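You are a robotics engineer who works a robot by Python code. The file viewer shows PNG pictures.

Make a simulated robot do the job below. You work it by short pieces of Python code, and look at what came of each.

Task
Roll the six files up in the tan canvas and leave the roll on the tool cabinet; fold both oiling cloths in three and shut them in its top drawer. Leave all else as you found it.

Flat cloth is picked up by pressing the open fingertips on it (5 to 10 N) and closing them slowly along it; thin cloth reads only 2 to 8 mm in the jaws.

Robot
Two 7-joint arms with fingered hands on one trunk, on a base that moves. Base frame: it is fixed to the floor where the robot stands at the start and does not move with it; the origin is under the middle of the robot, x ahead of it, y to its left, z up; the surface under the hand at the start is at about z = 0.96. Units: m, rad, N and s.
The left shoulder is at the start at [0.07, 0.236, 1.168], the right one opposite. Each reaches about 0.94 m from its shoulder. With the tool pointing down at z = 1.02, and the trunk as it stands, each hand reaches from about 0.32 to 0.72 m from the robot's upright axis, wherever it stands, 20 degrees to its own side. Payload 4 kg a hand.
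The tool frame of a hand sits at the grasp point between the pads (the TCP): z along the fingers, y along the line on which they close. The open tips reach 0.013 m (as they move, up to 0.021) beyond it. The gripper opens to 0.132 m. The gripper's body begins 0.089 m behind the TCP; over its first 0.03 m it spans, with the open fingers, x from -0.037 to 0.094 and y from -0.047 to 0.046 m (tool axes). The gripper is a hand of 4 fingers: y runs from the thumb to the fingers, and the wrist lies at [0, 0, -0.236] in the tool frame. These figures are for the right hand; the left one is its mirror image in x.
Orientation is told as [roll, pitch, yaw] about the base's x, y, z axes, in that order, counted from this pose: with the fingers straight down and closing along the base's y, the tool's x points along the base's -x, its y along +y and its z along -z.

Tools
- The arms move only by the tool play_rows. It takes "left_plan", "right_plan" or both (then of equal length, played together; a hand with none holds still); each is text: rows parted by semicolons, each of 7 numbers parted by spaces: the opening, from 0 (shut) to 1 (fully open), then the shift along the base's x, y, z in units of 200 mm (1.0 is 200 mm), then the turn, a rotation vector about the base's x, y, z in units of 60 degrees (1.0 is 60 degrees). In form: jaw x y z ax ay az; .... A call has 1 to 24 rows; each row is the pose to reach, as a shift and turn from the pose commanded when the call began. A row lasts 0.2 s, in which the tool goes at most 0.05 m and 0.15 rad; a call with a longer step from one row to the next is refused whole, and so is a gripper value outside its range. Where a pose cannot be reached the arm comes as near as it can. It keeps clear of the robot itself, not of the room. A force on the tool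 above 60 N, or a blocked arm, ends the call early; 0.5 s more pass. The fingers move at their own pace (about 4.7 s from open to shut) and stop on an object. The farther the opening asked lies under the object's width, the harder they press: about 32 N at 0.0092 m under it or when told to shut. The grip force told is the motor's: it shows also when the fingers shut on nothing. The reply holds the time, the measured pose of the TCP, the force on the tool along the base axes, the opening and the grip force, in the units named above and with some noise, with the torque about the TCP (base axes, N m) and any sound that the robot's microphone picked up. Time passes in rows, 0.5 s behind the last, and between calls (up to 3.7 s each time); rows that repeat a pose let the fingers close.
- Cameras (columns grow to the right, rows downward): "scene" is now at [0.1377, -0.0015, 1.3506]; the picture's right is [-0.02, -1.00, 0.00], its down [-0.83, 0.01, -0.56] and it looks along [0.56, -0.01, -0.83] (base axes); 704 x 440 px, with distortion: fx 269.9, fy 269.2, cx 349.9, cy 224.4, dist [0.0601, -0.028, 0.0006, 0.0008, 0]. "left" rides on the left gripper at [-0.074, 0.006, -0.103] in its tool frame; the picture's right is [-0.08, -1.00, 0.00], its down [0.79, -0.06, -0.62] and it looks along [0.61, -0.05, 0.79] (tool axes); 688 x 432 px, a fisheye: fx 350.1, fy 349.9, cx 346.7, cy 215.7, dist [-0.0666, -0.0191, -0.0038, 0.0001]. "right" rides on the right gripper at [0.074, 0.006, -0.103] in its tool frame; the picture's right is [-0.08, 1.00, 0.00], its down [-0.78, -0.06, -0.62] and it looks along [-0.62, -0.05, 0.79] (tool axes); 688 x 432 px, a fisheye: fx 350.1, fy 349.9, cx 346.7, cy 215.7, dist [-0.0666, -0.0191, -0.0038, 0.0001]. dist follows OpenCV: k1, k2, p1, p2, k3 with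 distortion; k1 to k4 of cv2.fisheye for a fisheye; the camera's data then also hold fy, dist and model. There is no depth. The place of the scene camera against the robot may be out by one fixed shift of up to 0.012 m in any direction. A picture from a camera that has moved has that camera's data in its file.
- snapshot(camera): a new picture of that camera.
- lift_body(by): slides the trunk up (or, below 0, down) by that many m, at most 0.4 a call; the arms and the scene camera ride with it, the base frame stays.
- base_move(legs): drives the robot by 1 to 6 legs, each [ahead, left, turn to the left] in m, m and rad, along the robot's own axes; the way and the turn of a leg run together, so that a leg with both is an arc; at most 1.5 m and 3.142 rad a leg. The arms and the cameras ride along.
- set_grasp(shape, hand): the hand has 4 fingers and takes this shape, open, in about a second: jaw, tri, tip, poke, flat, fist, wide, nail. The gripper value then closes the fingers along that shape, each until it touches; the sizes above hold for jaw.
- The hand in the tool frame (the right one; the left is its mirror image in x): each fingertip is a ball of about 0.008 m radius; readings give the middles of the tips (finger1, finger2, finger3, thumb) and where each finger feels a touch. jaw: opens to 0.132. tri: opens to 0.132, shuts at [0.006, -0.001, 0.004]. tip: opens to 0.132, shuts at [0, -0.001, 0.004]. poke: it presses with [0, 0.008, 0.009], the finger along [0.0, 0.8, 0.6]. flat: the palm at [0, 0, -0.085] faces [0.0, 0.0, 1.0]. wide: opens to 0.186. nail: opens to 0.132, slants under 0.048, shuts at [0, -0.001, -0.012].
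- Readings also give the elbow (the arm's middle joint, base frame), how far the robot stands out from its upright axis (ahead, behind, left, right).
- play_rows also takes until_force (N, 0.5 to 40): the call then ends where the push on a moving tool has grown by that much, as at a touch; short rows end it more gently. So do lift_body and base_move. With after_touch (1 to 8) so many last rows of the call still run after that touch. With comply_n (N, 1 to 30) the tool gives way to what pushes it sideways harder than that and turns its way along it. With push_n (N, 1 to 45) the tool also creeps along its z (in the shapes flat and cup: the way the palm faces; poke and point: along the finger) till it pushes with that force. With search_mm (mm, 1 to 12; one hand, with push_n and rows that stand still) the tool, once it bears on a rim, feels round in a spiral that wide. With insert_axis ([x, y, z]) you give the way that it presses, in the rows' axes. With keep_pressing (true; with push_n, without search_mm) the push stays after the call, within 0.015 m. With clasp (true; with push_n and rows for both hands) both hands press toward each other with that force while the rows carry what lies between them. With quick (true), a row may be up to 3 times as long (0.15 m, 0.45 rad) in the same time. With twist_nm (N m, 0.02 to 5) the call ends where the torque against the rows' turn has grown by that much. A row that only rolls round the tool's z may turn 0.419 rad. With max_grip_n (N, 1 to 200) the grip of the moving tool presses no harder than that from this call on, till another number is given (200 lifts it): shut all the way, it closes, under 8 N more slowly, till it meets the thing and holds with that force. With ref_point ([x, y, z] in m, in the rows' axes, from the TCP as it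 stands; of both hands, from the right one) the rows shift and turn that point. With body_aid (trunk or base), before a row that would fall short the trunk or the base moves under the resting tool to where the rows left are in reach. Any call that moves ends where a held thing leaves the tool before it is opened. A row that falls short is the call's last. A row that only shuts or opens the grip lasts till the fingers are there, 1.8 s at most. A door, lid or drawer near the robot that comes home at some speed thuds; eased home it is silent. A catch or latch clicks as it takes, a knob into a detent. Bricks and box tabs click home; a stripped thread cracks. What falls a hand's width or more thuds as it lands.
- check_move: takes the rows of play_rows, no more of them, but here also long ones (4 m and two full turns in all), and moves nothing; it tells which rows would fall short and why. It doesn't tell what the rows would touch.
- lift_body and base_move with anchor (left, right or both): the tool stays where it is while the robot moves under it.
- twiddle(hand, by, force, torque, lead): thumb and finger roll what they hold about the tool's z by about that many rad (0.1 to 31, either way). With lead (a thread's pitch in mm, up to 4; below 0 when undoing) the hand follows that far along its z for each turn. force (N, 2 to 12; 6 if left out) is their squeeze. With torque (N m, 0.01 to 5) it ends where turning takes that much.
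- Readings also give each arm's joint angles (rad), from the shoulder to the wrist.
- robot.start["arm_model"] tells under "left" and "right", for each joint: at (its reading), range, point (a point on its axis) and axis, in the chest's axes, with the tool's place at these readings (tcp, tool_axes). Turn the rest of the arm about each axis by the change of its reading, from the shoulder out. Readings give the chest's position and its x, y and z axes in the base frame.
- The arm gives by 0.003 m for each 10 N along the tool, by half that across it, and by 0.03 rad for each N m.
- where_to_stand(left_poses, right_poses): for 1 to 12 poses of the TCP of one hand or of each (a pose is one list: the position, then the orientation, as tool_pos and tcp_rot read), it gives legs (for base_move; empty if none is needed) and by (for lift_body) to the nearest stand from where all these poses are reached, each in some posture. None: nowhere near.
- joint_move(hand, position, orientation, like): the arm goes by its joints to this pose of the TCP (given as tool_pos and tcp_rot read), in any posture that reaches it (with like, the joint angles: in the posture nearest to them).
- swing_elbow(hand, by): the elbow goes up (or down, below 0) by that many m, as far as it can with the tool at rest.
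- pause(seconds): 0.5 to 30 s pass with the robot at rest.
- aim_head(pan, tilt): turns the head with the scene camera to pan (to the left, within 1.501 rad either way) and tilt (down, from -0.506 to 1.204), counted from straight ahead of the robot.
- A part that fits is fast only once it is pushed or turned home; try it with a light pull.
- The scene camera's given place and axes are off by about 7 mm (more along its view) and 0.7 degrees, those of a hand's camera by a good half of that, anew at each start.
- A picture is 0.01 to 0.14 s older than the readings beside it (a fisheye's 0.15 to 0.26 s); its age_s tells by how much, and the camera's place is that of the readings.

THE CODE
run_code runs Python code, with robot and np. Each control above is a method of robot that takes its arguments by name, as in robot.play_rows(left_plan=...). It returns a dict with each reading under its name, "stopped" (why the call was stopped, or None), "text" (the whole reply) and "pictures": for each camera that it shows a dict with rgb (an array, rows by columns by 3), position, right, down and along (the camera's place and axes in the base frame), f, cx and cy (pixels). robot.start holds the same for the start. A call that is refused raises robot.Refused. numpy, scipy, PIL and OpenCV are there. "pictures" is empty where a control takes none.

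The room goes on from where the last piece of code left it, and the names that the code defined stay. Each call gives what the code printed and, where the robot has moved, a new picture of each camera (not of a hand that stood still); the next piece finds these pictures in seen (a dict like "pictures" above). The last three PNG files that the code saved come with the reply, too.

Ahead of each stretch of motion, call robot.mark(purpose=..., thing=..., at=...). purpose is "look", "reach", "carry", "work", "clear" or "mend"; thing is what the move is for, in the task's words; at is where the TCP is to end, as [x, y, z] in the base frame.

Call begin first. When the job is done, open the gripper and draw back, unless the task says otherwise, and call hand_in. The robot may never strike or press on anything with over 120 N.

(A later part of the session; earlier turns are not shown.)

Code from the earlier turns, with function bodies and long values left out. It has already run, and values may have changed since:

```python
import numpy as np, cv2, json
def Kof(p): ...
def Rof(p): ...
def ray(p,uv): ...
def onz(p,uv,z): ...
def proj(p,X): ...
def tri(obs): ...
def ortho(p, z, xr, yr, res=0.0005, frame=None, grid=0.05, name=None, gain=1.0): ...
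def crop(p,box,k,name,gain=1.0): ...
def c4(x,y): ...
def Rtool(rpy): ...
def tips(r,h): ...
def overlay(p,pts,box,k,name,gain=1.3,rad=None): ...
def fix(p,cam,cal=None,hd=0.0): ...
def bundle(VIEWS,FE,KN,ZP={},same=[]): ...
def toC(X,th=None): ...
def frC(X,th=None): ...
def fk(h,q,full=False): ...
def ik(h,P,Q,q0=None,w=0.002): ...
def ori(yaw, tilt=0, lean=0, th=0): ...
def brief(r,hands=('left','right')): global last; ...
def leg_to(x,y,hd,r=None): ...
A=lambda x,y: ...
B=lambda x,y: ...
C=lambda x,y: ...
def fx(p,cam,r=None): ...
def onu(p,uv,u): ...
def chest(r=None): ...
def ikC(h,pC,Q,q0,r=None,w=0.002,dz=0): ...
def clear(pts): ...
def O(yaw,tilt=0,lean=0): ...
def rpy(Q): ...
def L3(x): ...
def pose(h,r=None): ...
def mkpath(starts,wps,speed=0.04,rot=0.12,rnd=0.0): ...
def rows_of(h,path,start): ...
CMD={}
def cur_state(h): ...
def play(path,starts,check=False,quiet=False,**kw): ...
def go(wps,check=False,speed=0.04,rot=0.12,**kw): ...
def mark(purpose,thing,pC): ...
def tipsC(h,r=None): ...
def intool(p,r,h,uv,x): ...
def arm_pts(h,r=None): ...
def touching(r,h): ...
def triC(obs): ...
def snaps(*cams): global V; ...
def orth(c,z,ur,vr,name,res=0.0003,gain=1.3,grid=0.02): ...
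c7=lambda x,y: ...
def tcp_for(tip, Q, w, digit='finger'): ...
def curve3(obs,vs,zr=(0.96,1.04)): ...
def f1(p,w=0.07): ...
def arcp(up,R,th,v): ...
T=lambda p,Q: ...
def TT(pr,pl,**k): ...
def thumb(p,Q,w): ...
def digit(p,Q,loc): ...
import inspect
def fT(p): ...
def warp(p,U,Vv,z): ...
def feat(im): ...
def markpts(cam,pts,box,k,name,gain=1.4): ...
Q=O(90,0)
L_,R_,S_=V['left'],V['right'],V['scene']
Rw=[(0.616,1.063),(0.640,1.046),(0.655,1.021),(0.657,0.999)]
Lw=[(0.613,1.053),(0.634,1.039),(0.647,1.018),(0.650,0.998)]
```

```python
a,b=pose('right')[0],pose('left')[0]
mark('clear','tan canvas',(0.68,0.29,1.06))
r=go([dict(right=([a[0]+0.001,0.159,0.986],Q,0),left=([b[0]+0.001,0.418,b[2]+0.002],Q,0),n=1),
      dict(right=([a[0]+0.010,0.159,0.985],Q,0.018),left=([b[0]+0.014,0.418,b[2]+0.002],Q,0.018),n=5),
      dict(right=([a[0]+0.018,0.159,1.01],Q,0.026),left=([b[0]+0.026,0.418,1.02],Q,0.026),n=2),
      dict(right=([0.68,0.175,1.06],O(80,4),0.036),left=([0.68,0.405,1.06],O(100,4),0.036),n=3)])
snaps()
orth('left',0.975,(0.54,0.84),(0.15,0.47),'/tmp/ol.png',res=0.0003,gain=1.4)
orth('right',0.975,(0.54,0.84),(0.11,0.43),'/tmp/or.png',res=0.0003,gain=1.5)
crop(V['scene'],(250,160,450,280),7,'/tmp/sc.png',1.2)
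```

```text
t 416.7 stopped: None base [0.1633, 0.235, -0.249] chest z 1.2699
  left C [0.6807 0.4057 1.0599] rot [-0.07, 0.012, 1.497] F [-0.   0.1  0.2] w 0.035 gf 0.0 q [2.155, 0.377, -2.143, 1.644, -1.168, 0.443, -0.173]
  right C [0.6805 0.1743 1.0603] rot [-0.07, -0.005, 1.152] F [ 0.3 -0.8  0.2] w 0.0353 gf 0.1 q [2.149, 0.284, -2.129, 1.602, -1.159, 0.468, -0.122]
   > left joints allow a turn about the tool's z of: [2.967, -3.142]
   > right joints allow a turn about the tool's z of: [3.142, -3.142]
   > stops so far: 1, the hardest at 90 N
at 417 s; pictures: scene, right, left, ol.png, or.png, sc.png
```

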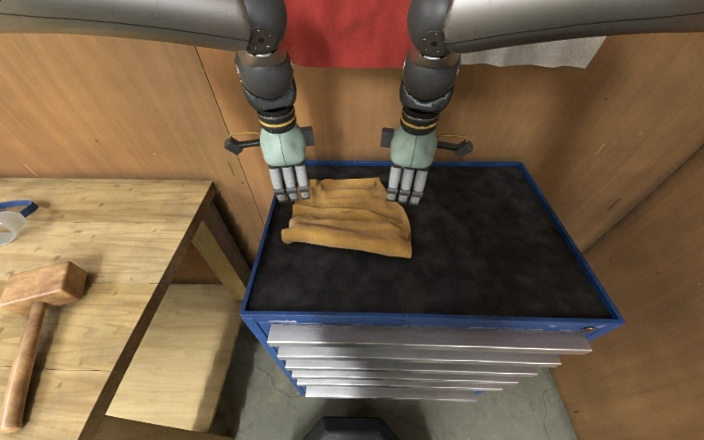

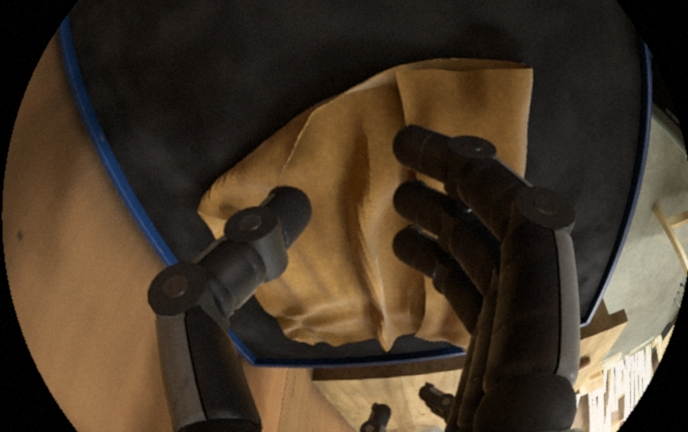

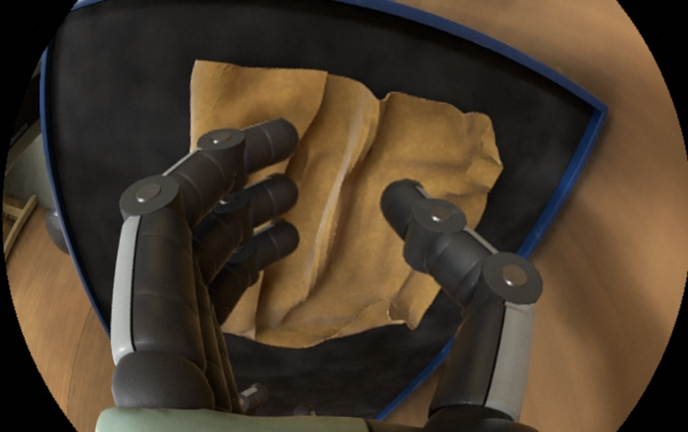

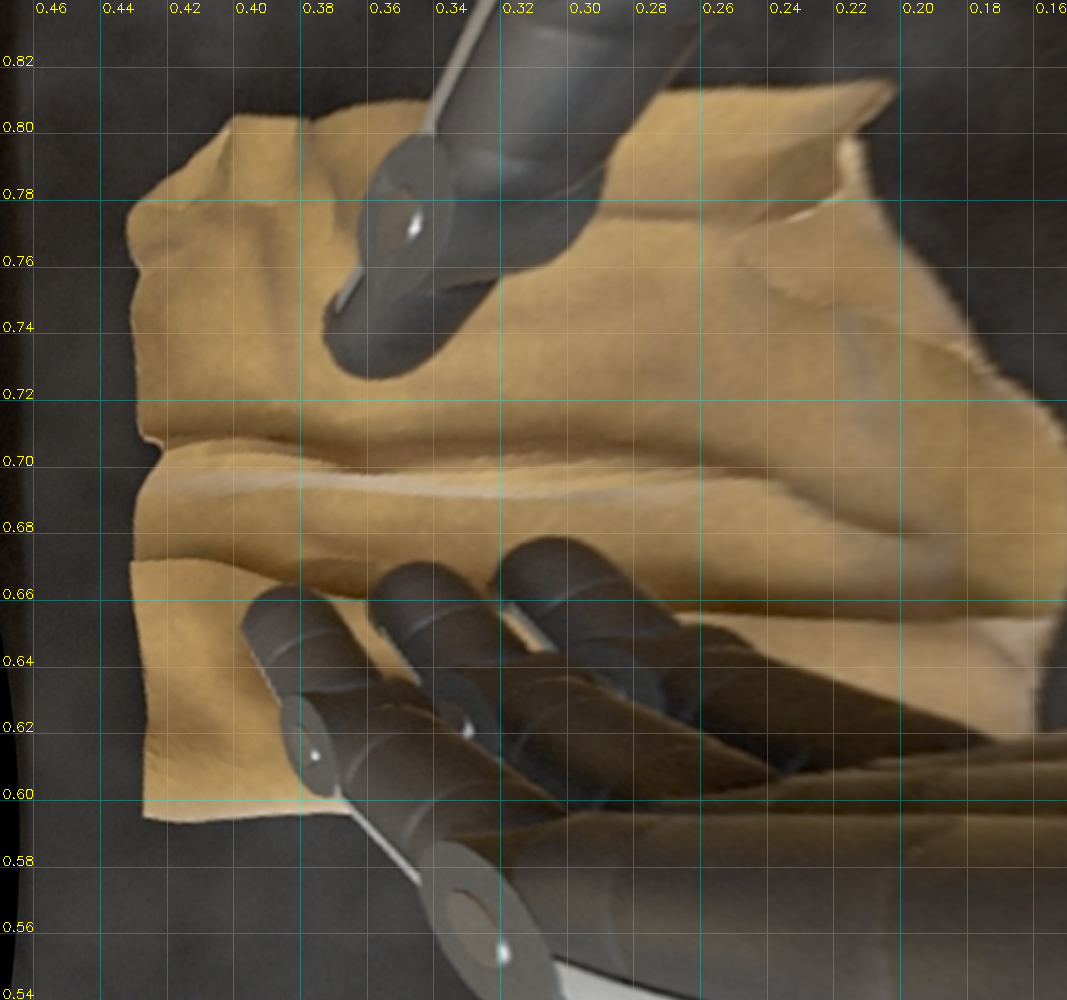

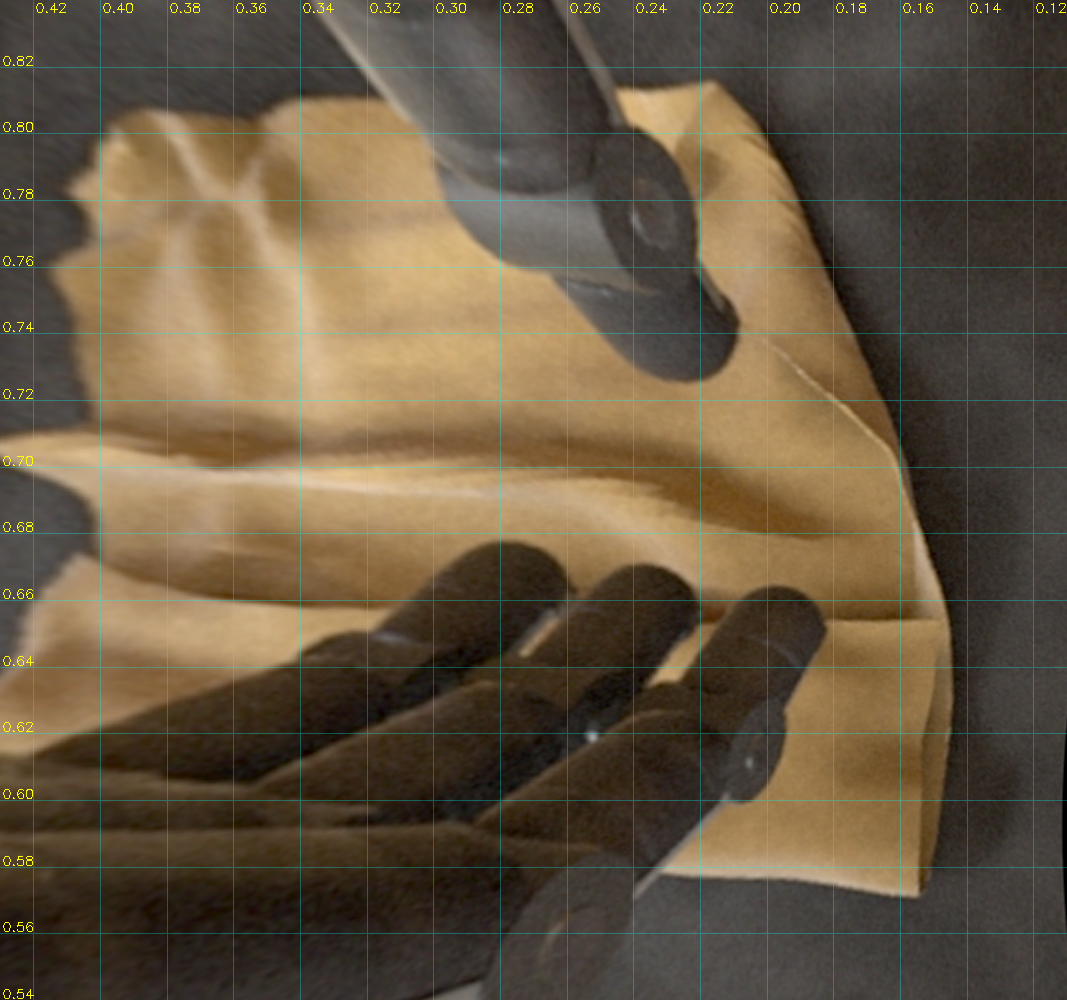

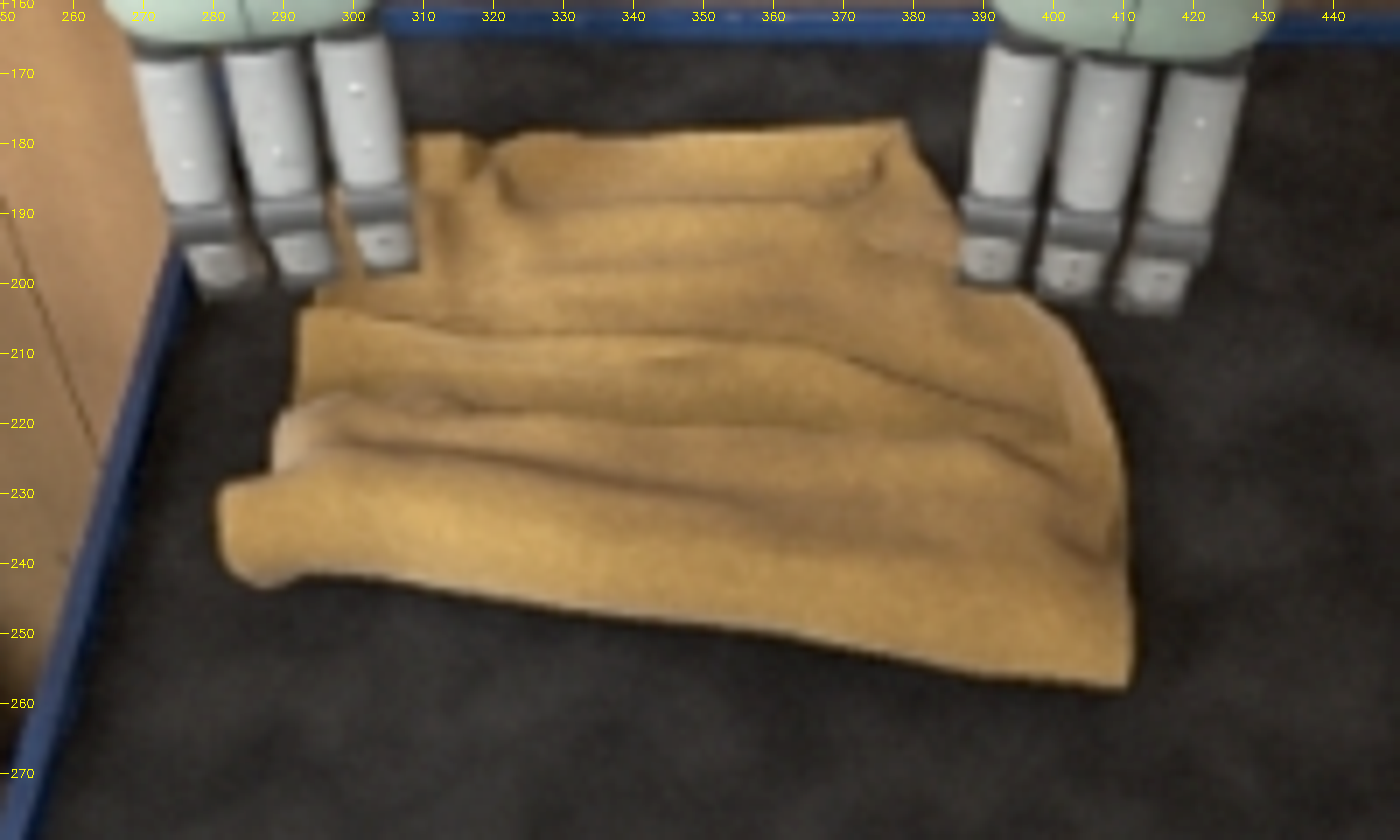

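```python
crop(V['right'],(170,40,430,380),3,'/tmp/c_r.png',1.5)
crop(V['left'],(300,60,540,370),3,'/tmp/c_l.png',1.3)
L_,R_,S_=V['left'],V['right'],V['scene']
print('far right corner',triC([(L_,(413,328)),(R_,(199,212)),(S_,(379,177))]))
print('far left corner',triC([(L_,(490,116)),(R_,(291,340))]))
print('ridge left end',triC([(L_,(382,100)),(R_,(386,351))]))
```

```text
far right corner (array([0.809 , 0.2118, 0.9819]), [0.0016, 0.0011, 0.0024])
far left corner (array([0.8063, 0.4239, 0.9519]), [0.0123, 0.0123])
ridge left end (array([0.7049, 0.423 , 0.9805]), [0.0002, 0.0002])
at 417 s; pictures: c_r.png, c_l.png
```

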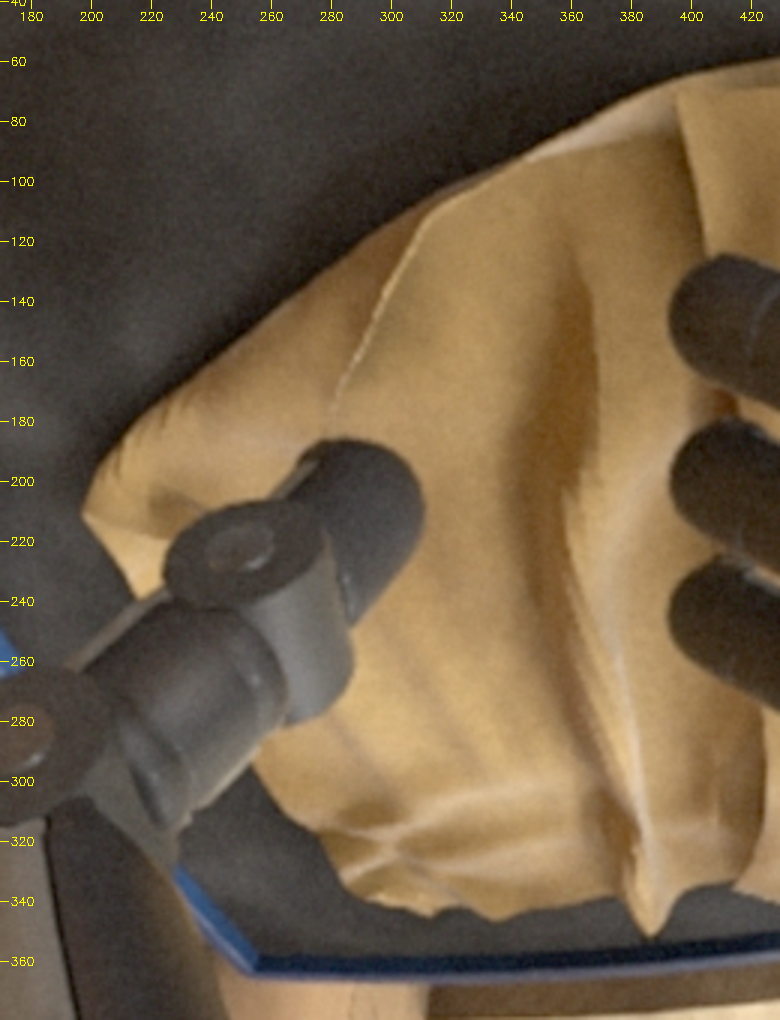

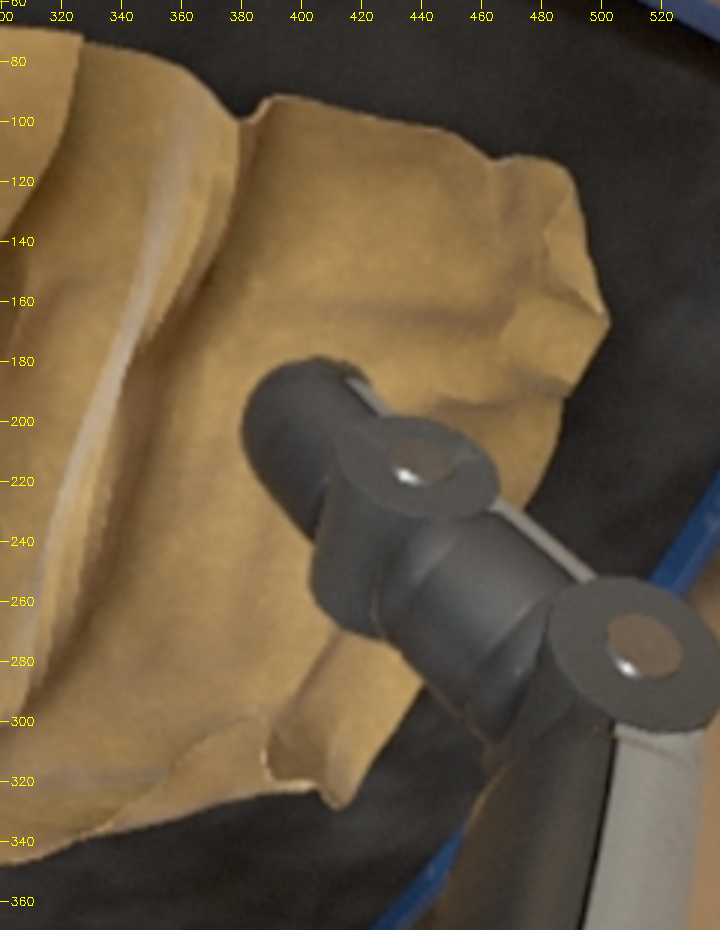

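```python
eL=[(490,118),(497,145),(503,167),(489,191),(485,205),(477,228),(460,258),(441,288),(425,310),(415,327)]
eR=[(198,211),(206,223),(215,237),(235,265),(253,292),(264,308),(277,317),(284,333),(292,340)]
eS=[(378,177),(365,177.7),(350,178.5),(335,179),(325,178.3),(320,180.5),(315,178.5),(308,178.7)]
vs=np.arange(0.22,0.41,0.02)
print(curve3([(L_,eL),(R_,eR),(S_,eS)],vs,(0.955,1.0)).round(3))
print(curve3([(L_,eL),(S_,eS)],vs,(0.955,1.0)).round(3))
```

```text
[[0.22  0.797 0.994 0.    2.   ]
 [0.24  0.803 0.987 0.002 3.   ]
 [0.26  0.805 0.983 0.002 3.   ]
 [0.28  0.811 0.976 0.004 3.   ]
 [0.3   0.814 0.972 0.004 3.   ]
 [0.32  0.815 0.97  0.003 3.   ]
 [0.34  0.813 0.972 0.003 3.   ]
 [0.36  0.8   0.982 0.005 3.   ]
 [0.38  0.791 0.992 0.002 2.   ]
 [0.4   0.796 0.986 0.    2.   ]]
[[0.22  0.804 0.988 0.    2.   ]
 [0.24  0.804 0.986 0.    2.   ]
 [0.26  0.807 0.982 0.    2.   ]
 [0.28  0.813 0.975 0.    2.   ]
 [0.3   0.816 0.971 0.    2.   ]
 [0.32  0.817 0.969 0.    2.   ]
 [0.34  0.814 0.972 0.    2.   ]
 [0.36  0.809 0.974 0.    2.   ]
 [0.38  0.795 0.988 0.    2.   ]
 [0.4   0.796 0.986 0.    2.   ]]
at 417 s; pictures: none, as the robot has not moved
```

```python
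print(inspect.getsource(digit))
w_=0.05
Qr=O(90,18,10); Ql=O(90,18,-3)
fr=(0.023,w_/2+0.008,0.005); fl=(0,w_/2+0.008,0.005)
R0=digit((0.760,0.266,0.9712),Qr,fr); R1=digit((0.773,0.21,0.9705),Qr,fr); R2=digit((0.788,0.14,0.970),Qr,fr)
L0=digit((0.763,0.395,0.9675),Ql,fl)
print(R0,R1,R2,L0)
wps=[dict(left=(L0+[-0.02,0,0.045],Ql,w_),right=(R0+[-0.02,-0.012,0.045],Qr,w_)),
     dict(left=(L0+[0,0,0.012],Ql,w_),right=(R0+[0,0,0.014],Qr,w_),s=0.02)]
print(go(wps+[dict(left=(L0,Ql,w_),right=(R0,Qr,w_)),dict(right=(R2,Qr,w_),left=(L0,Ql,w_))],check=True)['text'][:100])
for h,p,Q_ in(('left',L0,Ql),('right',R0,Qr),('right',R2,Qr)):
    q,e,er,pts=ikC(h,p,Q_,np.array(last[h+'_joint angles'])); print(h,round(e,4),round(clear(pts),3))
mark('work','tan canvas',R2)
r=go(wps,quiet=True)
r=go([dict(left=(L0,Ql,w_),right=(R0,Qr,w_),n=2)],until_force=6)
CMD.clear();print(tipsC('left'),tipsC('right'))
```

```text
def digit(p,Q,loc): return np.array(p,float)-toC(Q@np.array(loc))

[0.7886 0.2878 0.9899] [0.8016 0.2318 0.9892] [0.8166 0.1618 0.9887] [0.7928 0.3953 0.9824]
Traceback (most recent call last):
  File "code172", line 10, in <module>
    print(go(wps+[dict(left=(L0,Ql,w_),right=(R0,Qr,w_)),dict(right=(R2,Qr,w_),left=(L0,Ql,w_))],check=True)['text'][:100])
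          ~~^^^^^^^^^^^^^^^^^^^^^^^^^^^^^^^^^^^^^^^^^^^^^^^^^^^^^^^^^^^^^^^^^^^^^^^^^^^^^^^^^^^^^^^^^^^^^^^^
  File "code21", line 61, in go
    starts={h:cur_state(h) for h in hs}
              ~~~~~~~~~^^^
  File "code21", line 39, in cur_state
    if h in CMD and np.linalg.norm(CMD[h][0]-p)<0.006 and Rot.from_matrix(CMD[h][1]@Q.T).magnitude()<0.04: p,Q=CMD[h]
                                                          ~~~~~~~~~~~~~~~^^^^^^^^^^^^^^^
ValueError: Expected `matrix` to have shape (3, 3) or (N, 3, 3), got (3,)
at 417 s; pictures: none, as the robot has not moved
```

```python
R0=np.diag([-1.,1,-1])
w_=0.05
Qr=O(90,18,10); Ql=O(90,18,-3)
locr=(0.023,w_/2+0.008,0.005); locl=(0,w_/2+0.008,0.005)
Ra=digit((0.760,0.266,0.9712),Qr,locr); Rb=digit((0.773,0.21,0.9705),Qr,locr); Rc=digit((0.788,0.14,0.970),Qr,locr)
La=digit((0.763,0.398,0.9675),Ql,locl)
print(pose('left'),Ra,La)
wps=[dict(left=(La+[-0.02,0,0.045],Ql,w_),right=(Ra+[-0.02,-0.012,0.045],Qr,w_)),
     dict(left=(La+[0,0,0.012],Ql,w_),right=(Ra+[0,0,0.014],Qr,w_),s=0.02)]
c=go(wps+[dict(left=(La,Ql,w_),right=(Ra,Qr,w_)),dict(right=(Rc,Qr,w_),left=(La,Ql,w_))],check=True)
for h,p,Q_ in(('left',La,Ql),('right',Ra,Qr),('right',Rc,Qr)):
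    q,e,er,pts=ikC(h,p,Q_,np.array(last[h+'_joint angles'])); print(h,round(e,4),round(clear(pts),3))
if 'every row is in reach' in c['text']:
    mark('work','tan canvas',Rc)
    r=go(wps,quiet=True)
    r=go([dict(left=(La,Ql,w_),right=(Ra,Qr,w_),n=2)],until_force=6)
    CMD.clear();print(tipsC('left'),tipsC('right'))
```

```text
(array([0.6807, 0.4057, 1.0599]), array([[-0.0737, -0.9949,  0.0689],
       [-0.9972,  0.0727, -0.0171],
       [ 0.012 , -0.0699, -0.9975]])) [0.7886 0.2878 0.9899] [0.7928 0.3983 0.9824]
11 rows; every row is in reach
left fingertips at the last pose, as now bent (base frame): [[0.852, 0.217, 0.968], [0.846, 0.195, 0.969], [0.84, 0.173, 0.97], [0.894, 0.183, 0.986]]
right fingertips at the last pose, as now bent (base frame): [[0.805, -0.062, 0.973], [0.809, -0.039, 0.976], [0.814, -0.017, 0.98], [0.858, -0.052, 0.994]]
left 0.0 0.024
right 0.0 0.024
right 0.0 0.006
t 419.6 stopped: None base [0.1633, 0.235, -0.249] chest z 1.2701
  left C [0.7937 0.3986 0.9819] rot [-0.313, 0.049, 1.311] F [0.2 0.4 2.6] w 0.049 gf 0.1 q [1.944, 0.323, -2.197, 1.412, -0.93, 0.168, -0.443]
  right C [0.7888 0.2886 0.9904] rot [-0.319, -0.161, 1.381] F [ 0.3 -0.4  0.3] w 0.0493 gf 0.1 q [1.925, 0.082, -2.166, 1.29, -0.84, 0.241, -0.288]
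   > left joints allow a turn about the tool's z of: [2.793, -3.665]
   > right joints allow a turn about the tool's z of: [3.665, -2.967]
   > stops so far: 1, the hardest at 90 N
[[0.7649 0.4219 0.966 ]
 [0.7635 0.3986 0.9672]
 [0.7635 0.3754 0.9686]
 [0.8276 0.3984 0.9886]] [[0.7608 0.2665 0.972 ]
 [0.7589 0.2899 0.9755]
 [0.7574 0.3121 0.9799]
 [0.823  0.2894 0.9989]]
at 420 s; pictures: scene, right, left
```

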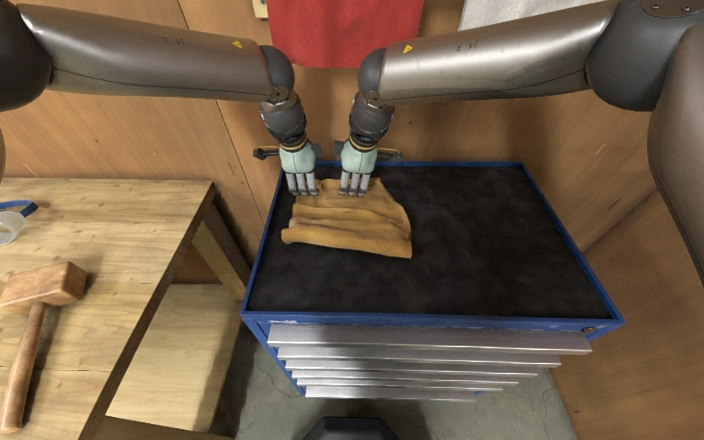

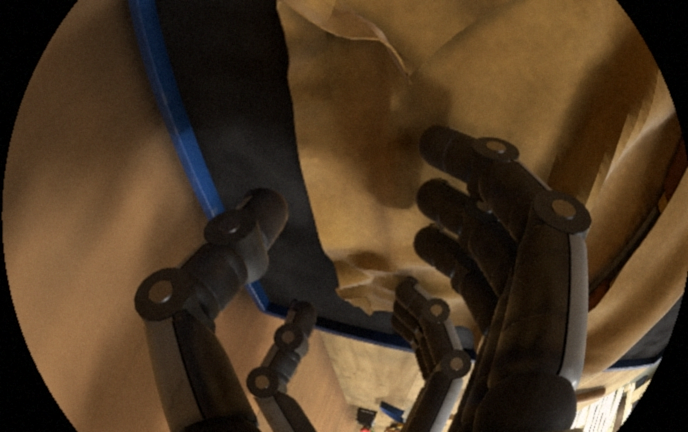

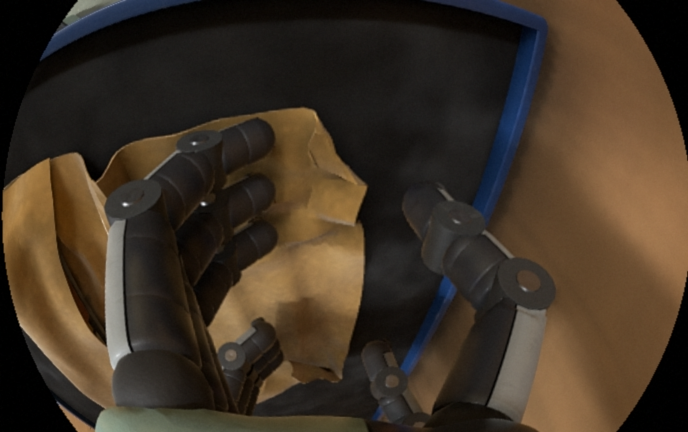

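```python
Rb0=digit((0.772,0.252,0.9695),Qr,locr); Rb=digit((0.780,0.21,0.9683),Qr,locr); Rc=digit((0.796,0.138,0.968),Qr,locr)
r=go([dict(right=(Rb0,Qr,w_),n=2),dict(right=(Rb,Qr,w_),s=0.011),dict(right=(Rc,O(90,20,10),w_),s=0.011)])
print(tipsC('right'))
snaps()
crop(V['scene'],(250,160,450,280),7,'/tmp/sc.png',1.2)
crop(V['right'],(180,40,560,400),3,'/tmp/c_r.png',1.5)
```

```text
t 422.7 stopped: None base [0.1633, 0.235, -0.249] chest z 1.2695
  right C [0.8249 0.1583 0.9868] rot [-0.353, -0.167, 1.381] F [ 0.1 -0.3  0. ] w 0.0493 gf 0.1 q [1.916, 0.34, -2.201, 1.328, -0.798, 0.225, -0.508]
   > right joints allow a turn about the tool's z of: [4.014, -2.618]
   > stops so far: 1, the hardest at 90 N
[[0.7974 0.1365 0.9673]
 [0.7954 0.1599 0.9709]
 [0.7939 0.1821 0.9755]
 [0.8587 0.1588 0.9965]]
at 423 s; pictures: scene, right, sc.png, c_r.png
```

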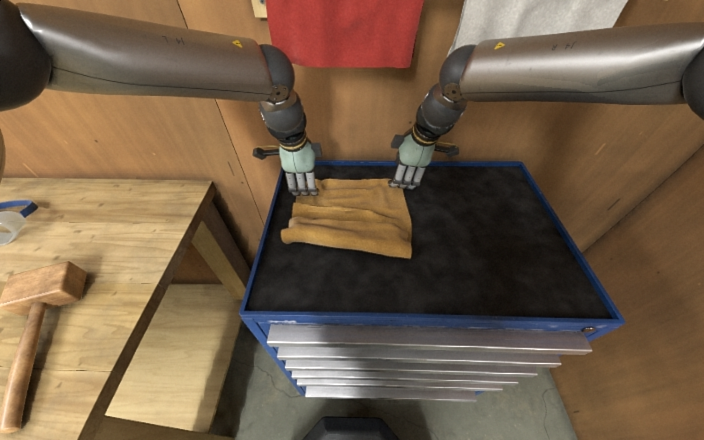

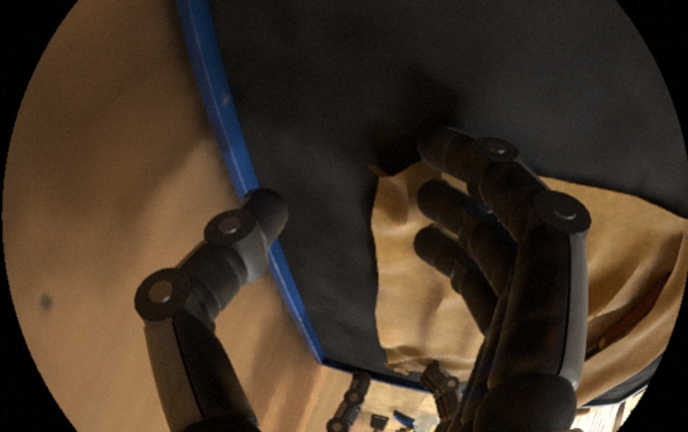

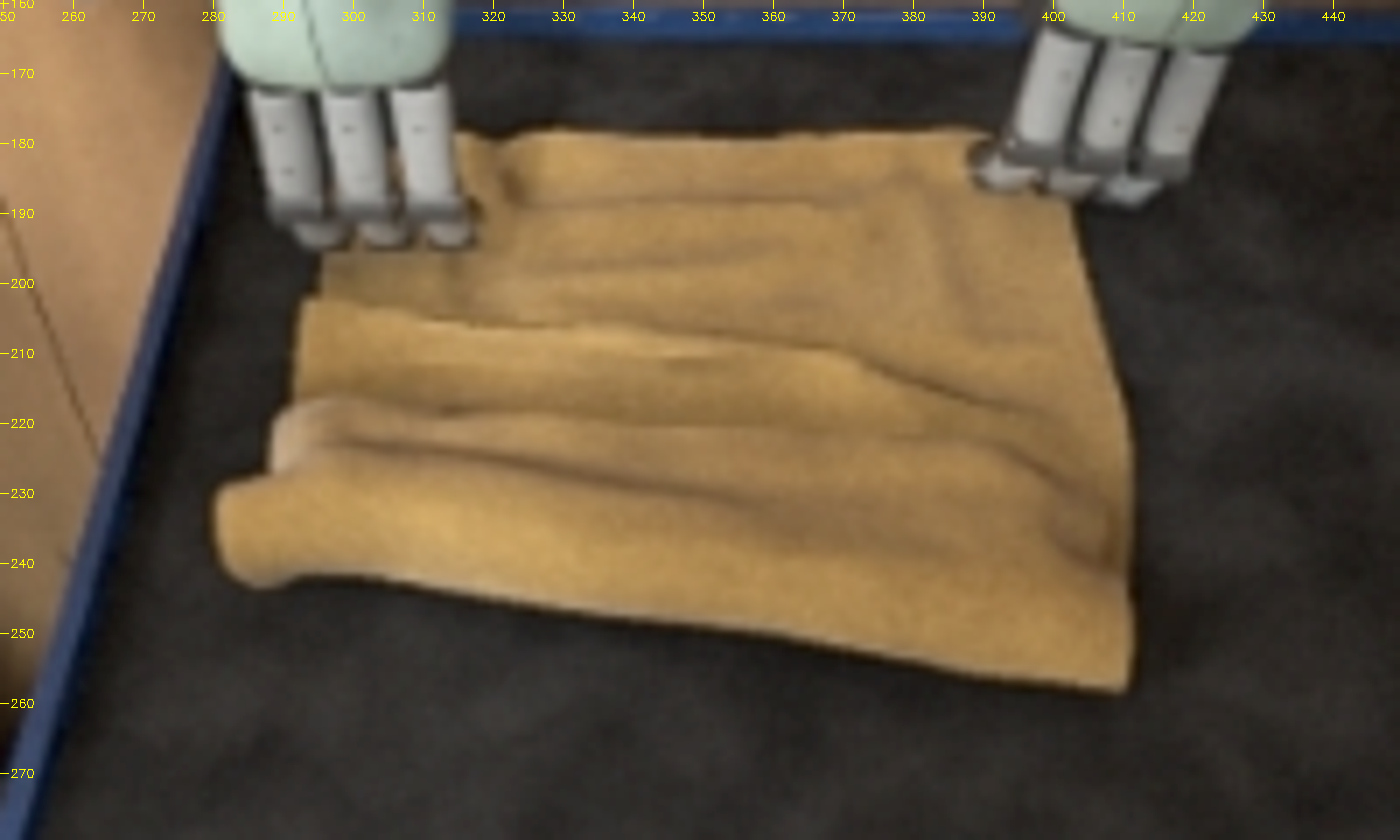

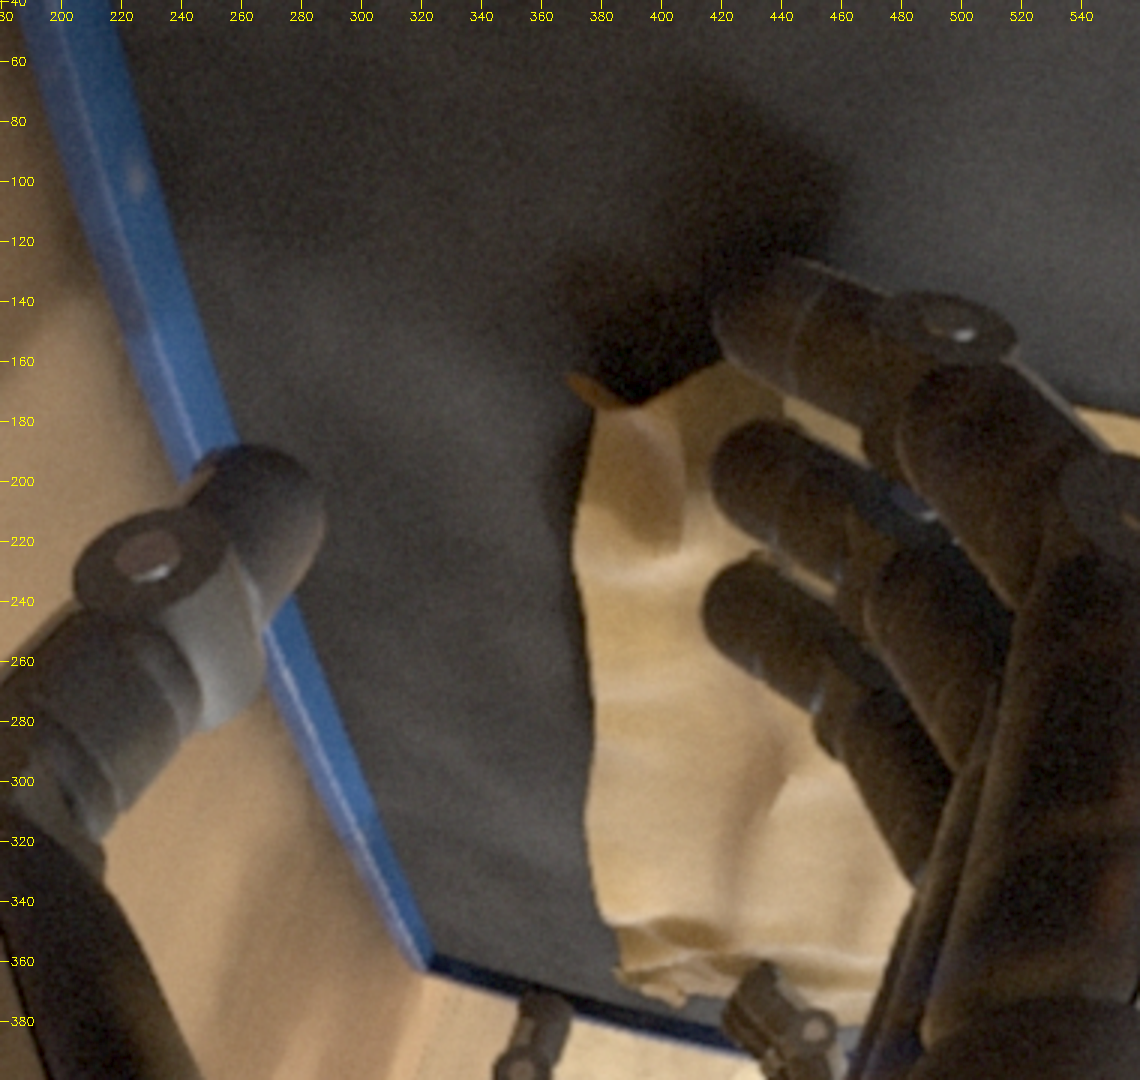

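```python
crop(V['left'],(230,80,450,420),4,'/tmp/c_l.png',1.4)
L_,R_,S_=V['left'],V['right'],V['scene']
for z in (0.962,0.97,0.98):
    print(z,'R',[toC(onz(R_,uv,z)).round(3).tolist() for uv in((370,165),(377,178),(371,215),(376,260),(377,300),(382,345))])
    print(z,'S',[toC(onz(S_,uv,z)).round(3).tolist() for uv in((388,178),(375,178.3),(360,179),(340,178.8))])
    print(z,'L',[toC(onz(L_,uv,z)).round(3).tolist() for uv in((315,111),(335,145),(367,185),(360,222),(364,260),(358,320),(347,365))])
```

```text
0.962 R [[0.824, 0.156, 0.962], [0.821, 0.162, 0.962], [0.824, 0.187, 0.962], [0.822, 0.223, 0.962], [0.822, 0.271, 0.962], [0.816, 0.357, 0.962]]
0.962 S [[0.832, 0.182, 0.962], [0.83, 0.218, 0.962], [0.826, 0.259, 0.962], [0.826, 0.315, 0.962]]
0.962 L [[0.788, 0.426, 0.962], [0.797, 0.411, 0.962], [0.813, 0.389, 0.962], [0.812, 0.367, 0.962], [0.818, 0.338, 0.962], [0.822, 0.275, 0.962], [0.82, 0.2, 0.962]]
0.97 R [[0.822, 0.148, 0.97], [0.819, 0.155, 0.97], [0.822, 0.177, 0.97], [0.82, 0.211, 0.97], [0.819, 0.255, 0.97], [0.815, 0.335, 0.97]]
0.97 S [[0.822, 0.184, 0.97], [0.82, 0.219, 0.97], [0.817, 0.26, 0.97], [0.817, 0.314, 0.97]]
0.97 L [[0.786, 0.43, 0.97], [0.794, 0.415, 0.97], [0.809, 0.395, 0.97], [0.809, 0.375, 0.97], [0.814, 0.348, 0.97], [0.817, 0.289, 0.97], [0.816, 0.219, 0.97]]
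0.98 R [[0.818, 0.14, 0.98], [0.816, 0.145, 0.98], [0.819, 0.165, 0.98], [0.817, 0.196, 0.98], [0.816, 0.235, 0.98], [0.812, 0.307, 0.98]]
0.98 S [[0.81, 0.186, 0.98], [0.809, 0.22, 0.98], [0.805, 0.26, 0.98], [0.805, 0.313, 0.98]]
0.98 L [[0.784, 0.434, 0.98], [0.791, 0.421, 0.98], [0.805, 0.403, 0.98], [0.804, 0.384, 0.98], [0.809, 0.36, 0.98], [0.812, 0.307, 0.98], [0.811, 0.243, 0.98]]
at 423 s; pictures: c_l.png
```

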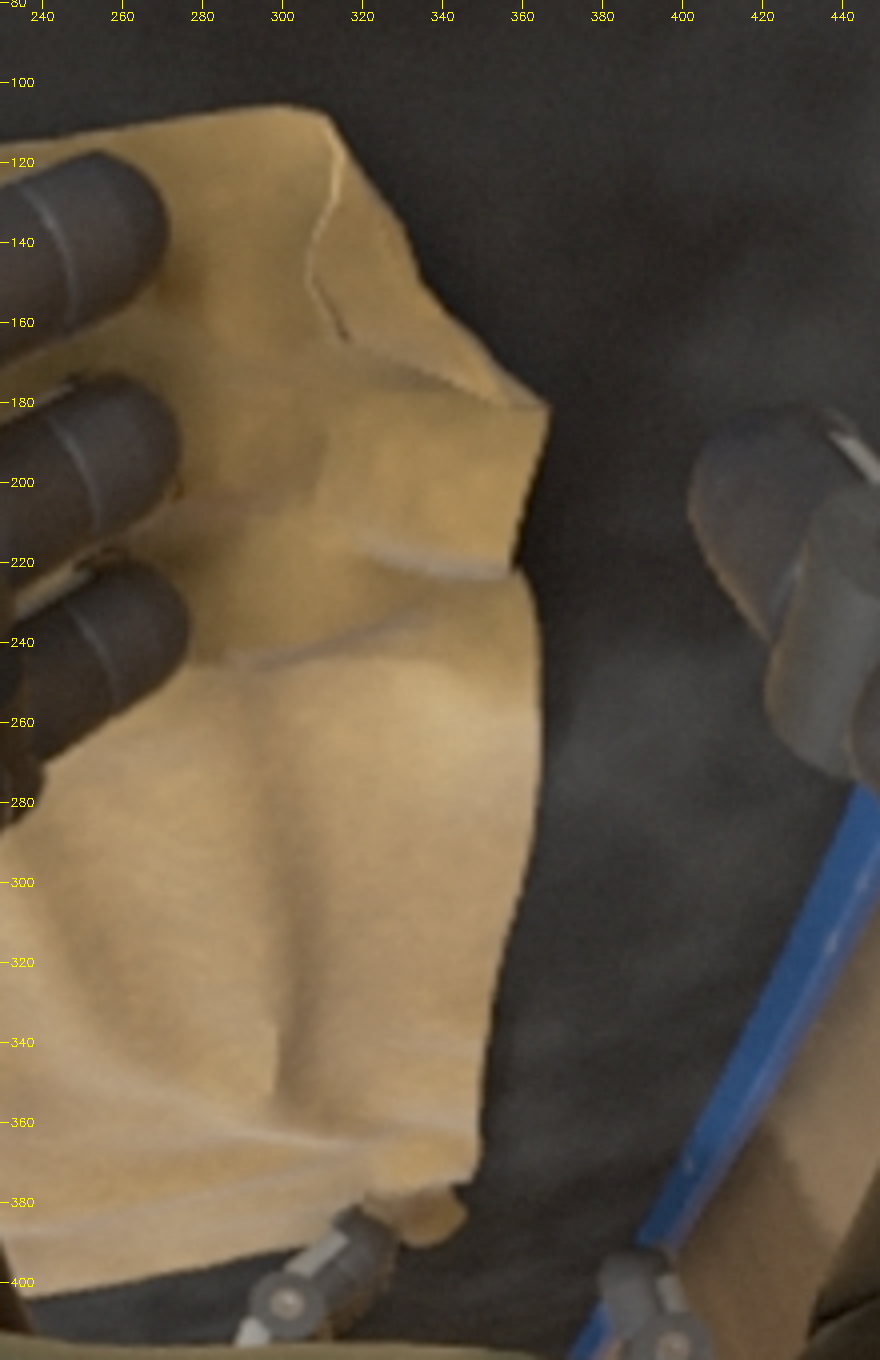

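```python
mark('reach','tan canvas',(0.77,0.28,0.975))
wr=0.038; wl=0.046
def fing(p,Q,w): return tcp_for(np.array(p,float),Q,w,'finger')
Qa=O(90,16,0)
r=go([dict(right=(fing((0.792,0.164,0.976),O(90,18,4),0.044),O(90,18,4),0.044),n=2),
      dict(right=(fing((0.786,0.168,0.9685),Qa,wr),Qa,wr),n=2)],quiet=True)
tl=tipsC('left')[1]
Qb=O(90,3,0)
r=go([dict(right=(fing((0.786,0.168,0.9675),Qa,wr),Qa,wr),left=(fing((tl[0],tl[1],0.9675),O(90,17,-1),0.05),O(90,17,-1),0.05),n=1),
      dict(right=(fing((0.747,0.168,0.9675),Qb,wr),Qb,wr),left=(fing((tl[0]-0.027,tl[1],0.9675),Qb,wl),Qb,wl),n=6)],until_force=10)
CMD.clear()
print(tipsC('left'),tipsC('right'))
snaps()
crop(V['right'],(200,80,520,400),3,'/tmp/c_r.png',1.5)
crop(V['left'],(180,80,500,400),3,'/tmp/c_l.png',1.4)
```

```text
t 426.2 stopped: None base [0.1633, 0.235, -0.249] chest z 1.2697
  left C [0.767  0.3986 0.9738] rot [-0.054, 0.0, 1.321] F [0.4 0.  3.6] w 0.0462 gf 0.0 q [1.913, 0.18, -2.239, 1.176, -1.093, 0.485, -0.55]
  right C [0.7743 0.167  0.9737] rot [-0.053, 0.0, 1.318] F [ 0.1 -0.6  0.3] w 0.0387 gf 0.1 q [1.883, 0.115, -2.218, 1.086, -1.124, 0.503, -0.565]
   > left joints allow a turn about the tool's z of: [2.618, -3.665]
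   > right joints allow a turn about the tool's z of: [3.84, -2.618]
   > stops so far: 1, the hardest at 90 N
[[0.7368 0.4211 0.9675]
 [0.7372 0.3985 0.967 ]
 [0.7359 0.3758 0.9674]
 [0.8004 0.3984 0.9721]] [[0.7474 0.144  0.9666]
 [0.7474 0.1673 0.9677]
 [0.7478 0.1899 0.9679]
 [0.8034 0.1667 0.9723]]
at 426 s; pictures: scene, right, left, c_r.png, c_l.png
```

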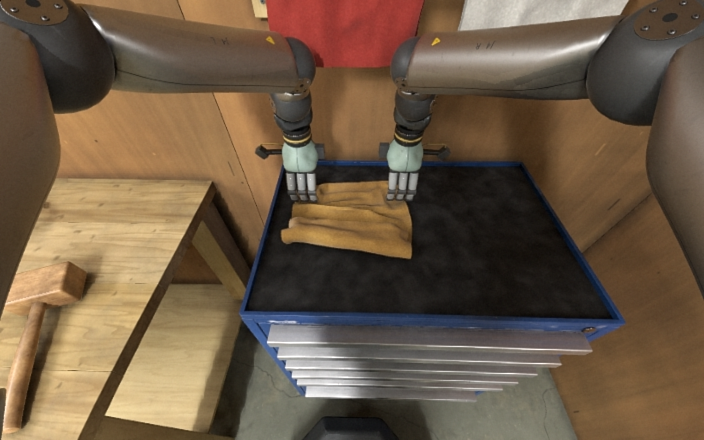

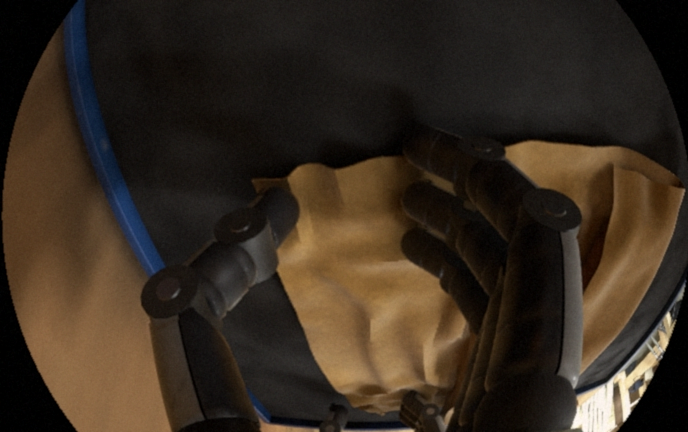

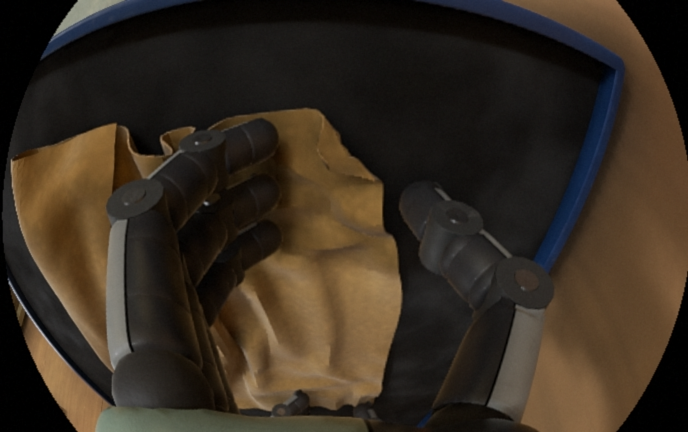

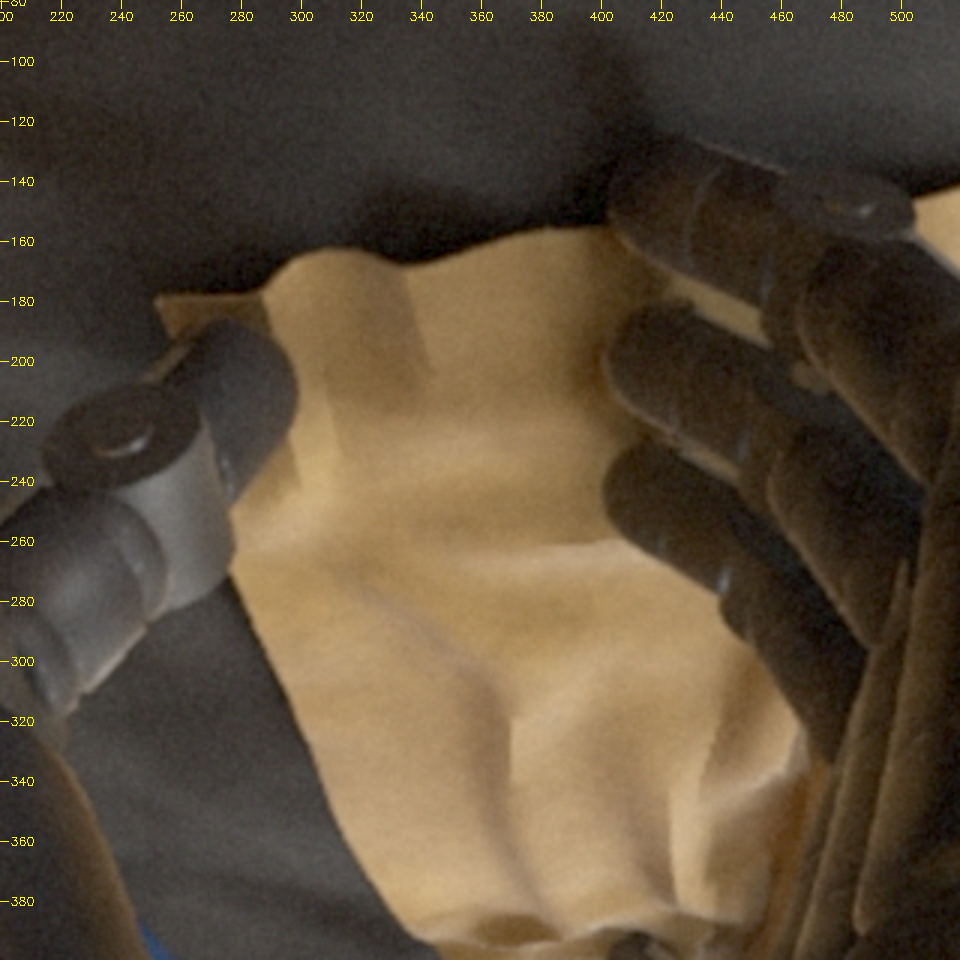

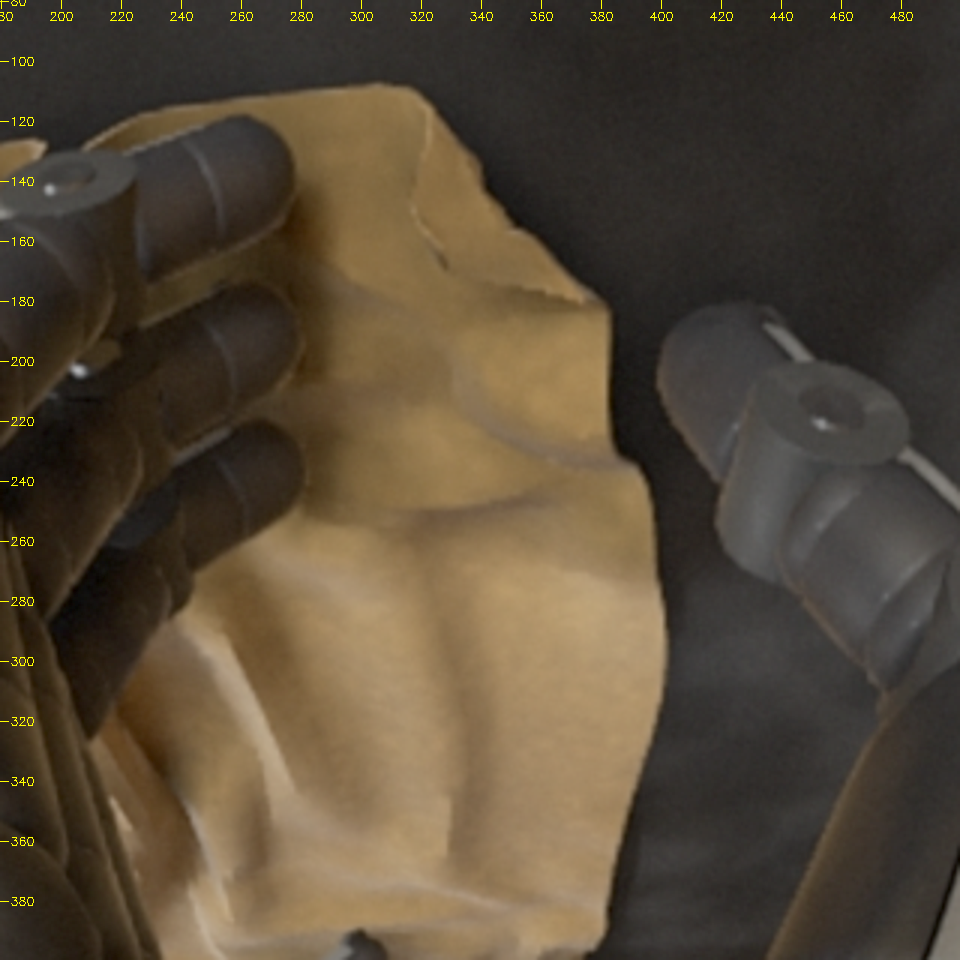

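```python
a,_=pose('right')
Qc=O(90,1,0)
r=go([dict(right=(a,Qc,wr),n=2),dict(right=(a+[-0.034,0,0],Qc,wr),n=4)],push_n=4)
CMD.clear(); b,_=pose('right')
snaps('right')
e=toC(onz(V['right'],(262,185),0.97)); print(b,tipsC('right'))
r=go([dict(right=([b[0]+0.002,0.167,0.992],Qb,wr),n=2),dict(right=([0.774,0.167,0.990],Qb,wr),n=2)],quiet=True)
snaps('right')
orth('right',0.968,(0.66,0.86),(0.10,0.32),'/tmp/or.png',res=0.00025,gain=1.5)
print(tipsC('right'))
```

```text
t 427.9 stopped: None base [0.1633, 0.235, -0.249] chest z 1.2697
  right C [0.7414 0.1676 0.9724] rot [-0.017, -0.001, 1.317] F [ 0.8 -0.9  5. ] w 0.0387 gf 0.1 q [1.901, 0.178, -2.169, 1.23, -1.148, 0.463, -0.506]
   > right joints allow a turn about the tool's z of: [3.665, -2.793]
   > stops so far: 1, the hardest at 90 N
[0.7414 0.1676 0.9724] [[0.7143 0.1446 0.9662]
 [0.7144 0.1679 0.9673]
 [0.7159 0.1903 0.9669]
 [0.7704 0.1673 0.97  ]]
[[0.7458 0.1439 0.9809]
 [0.7449 0.1671 0.9802]
 [0.7454 0.1908 0.9814]
 [0.8016 0.167  0.9865]]
at 429 s; pictures: scene, right, or.png
```

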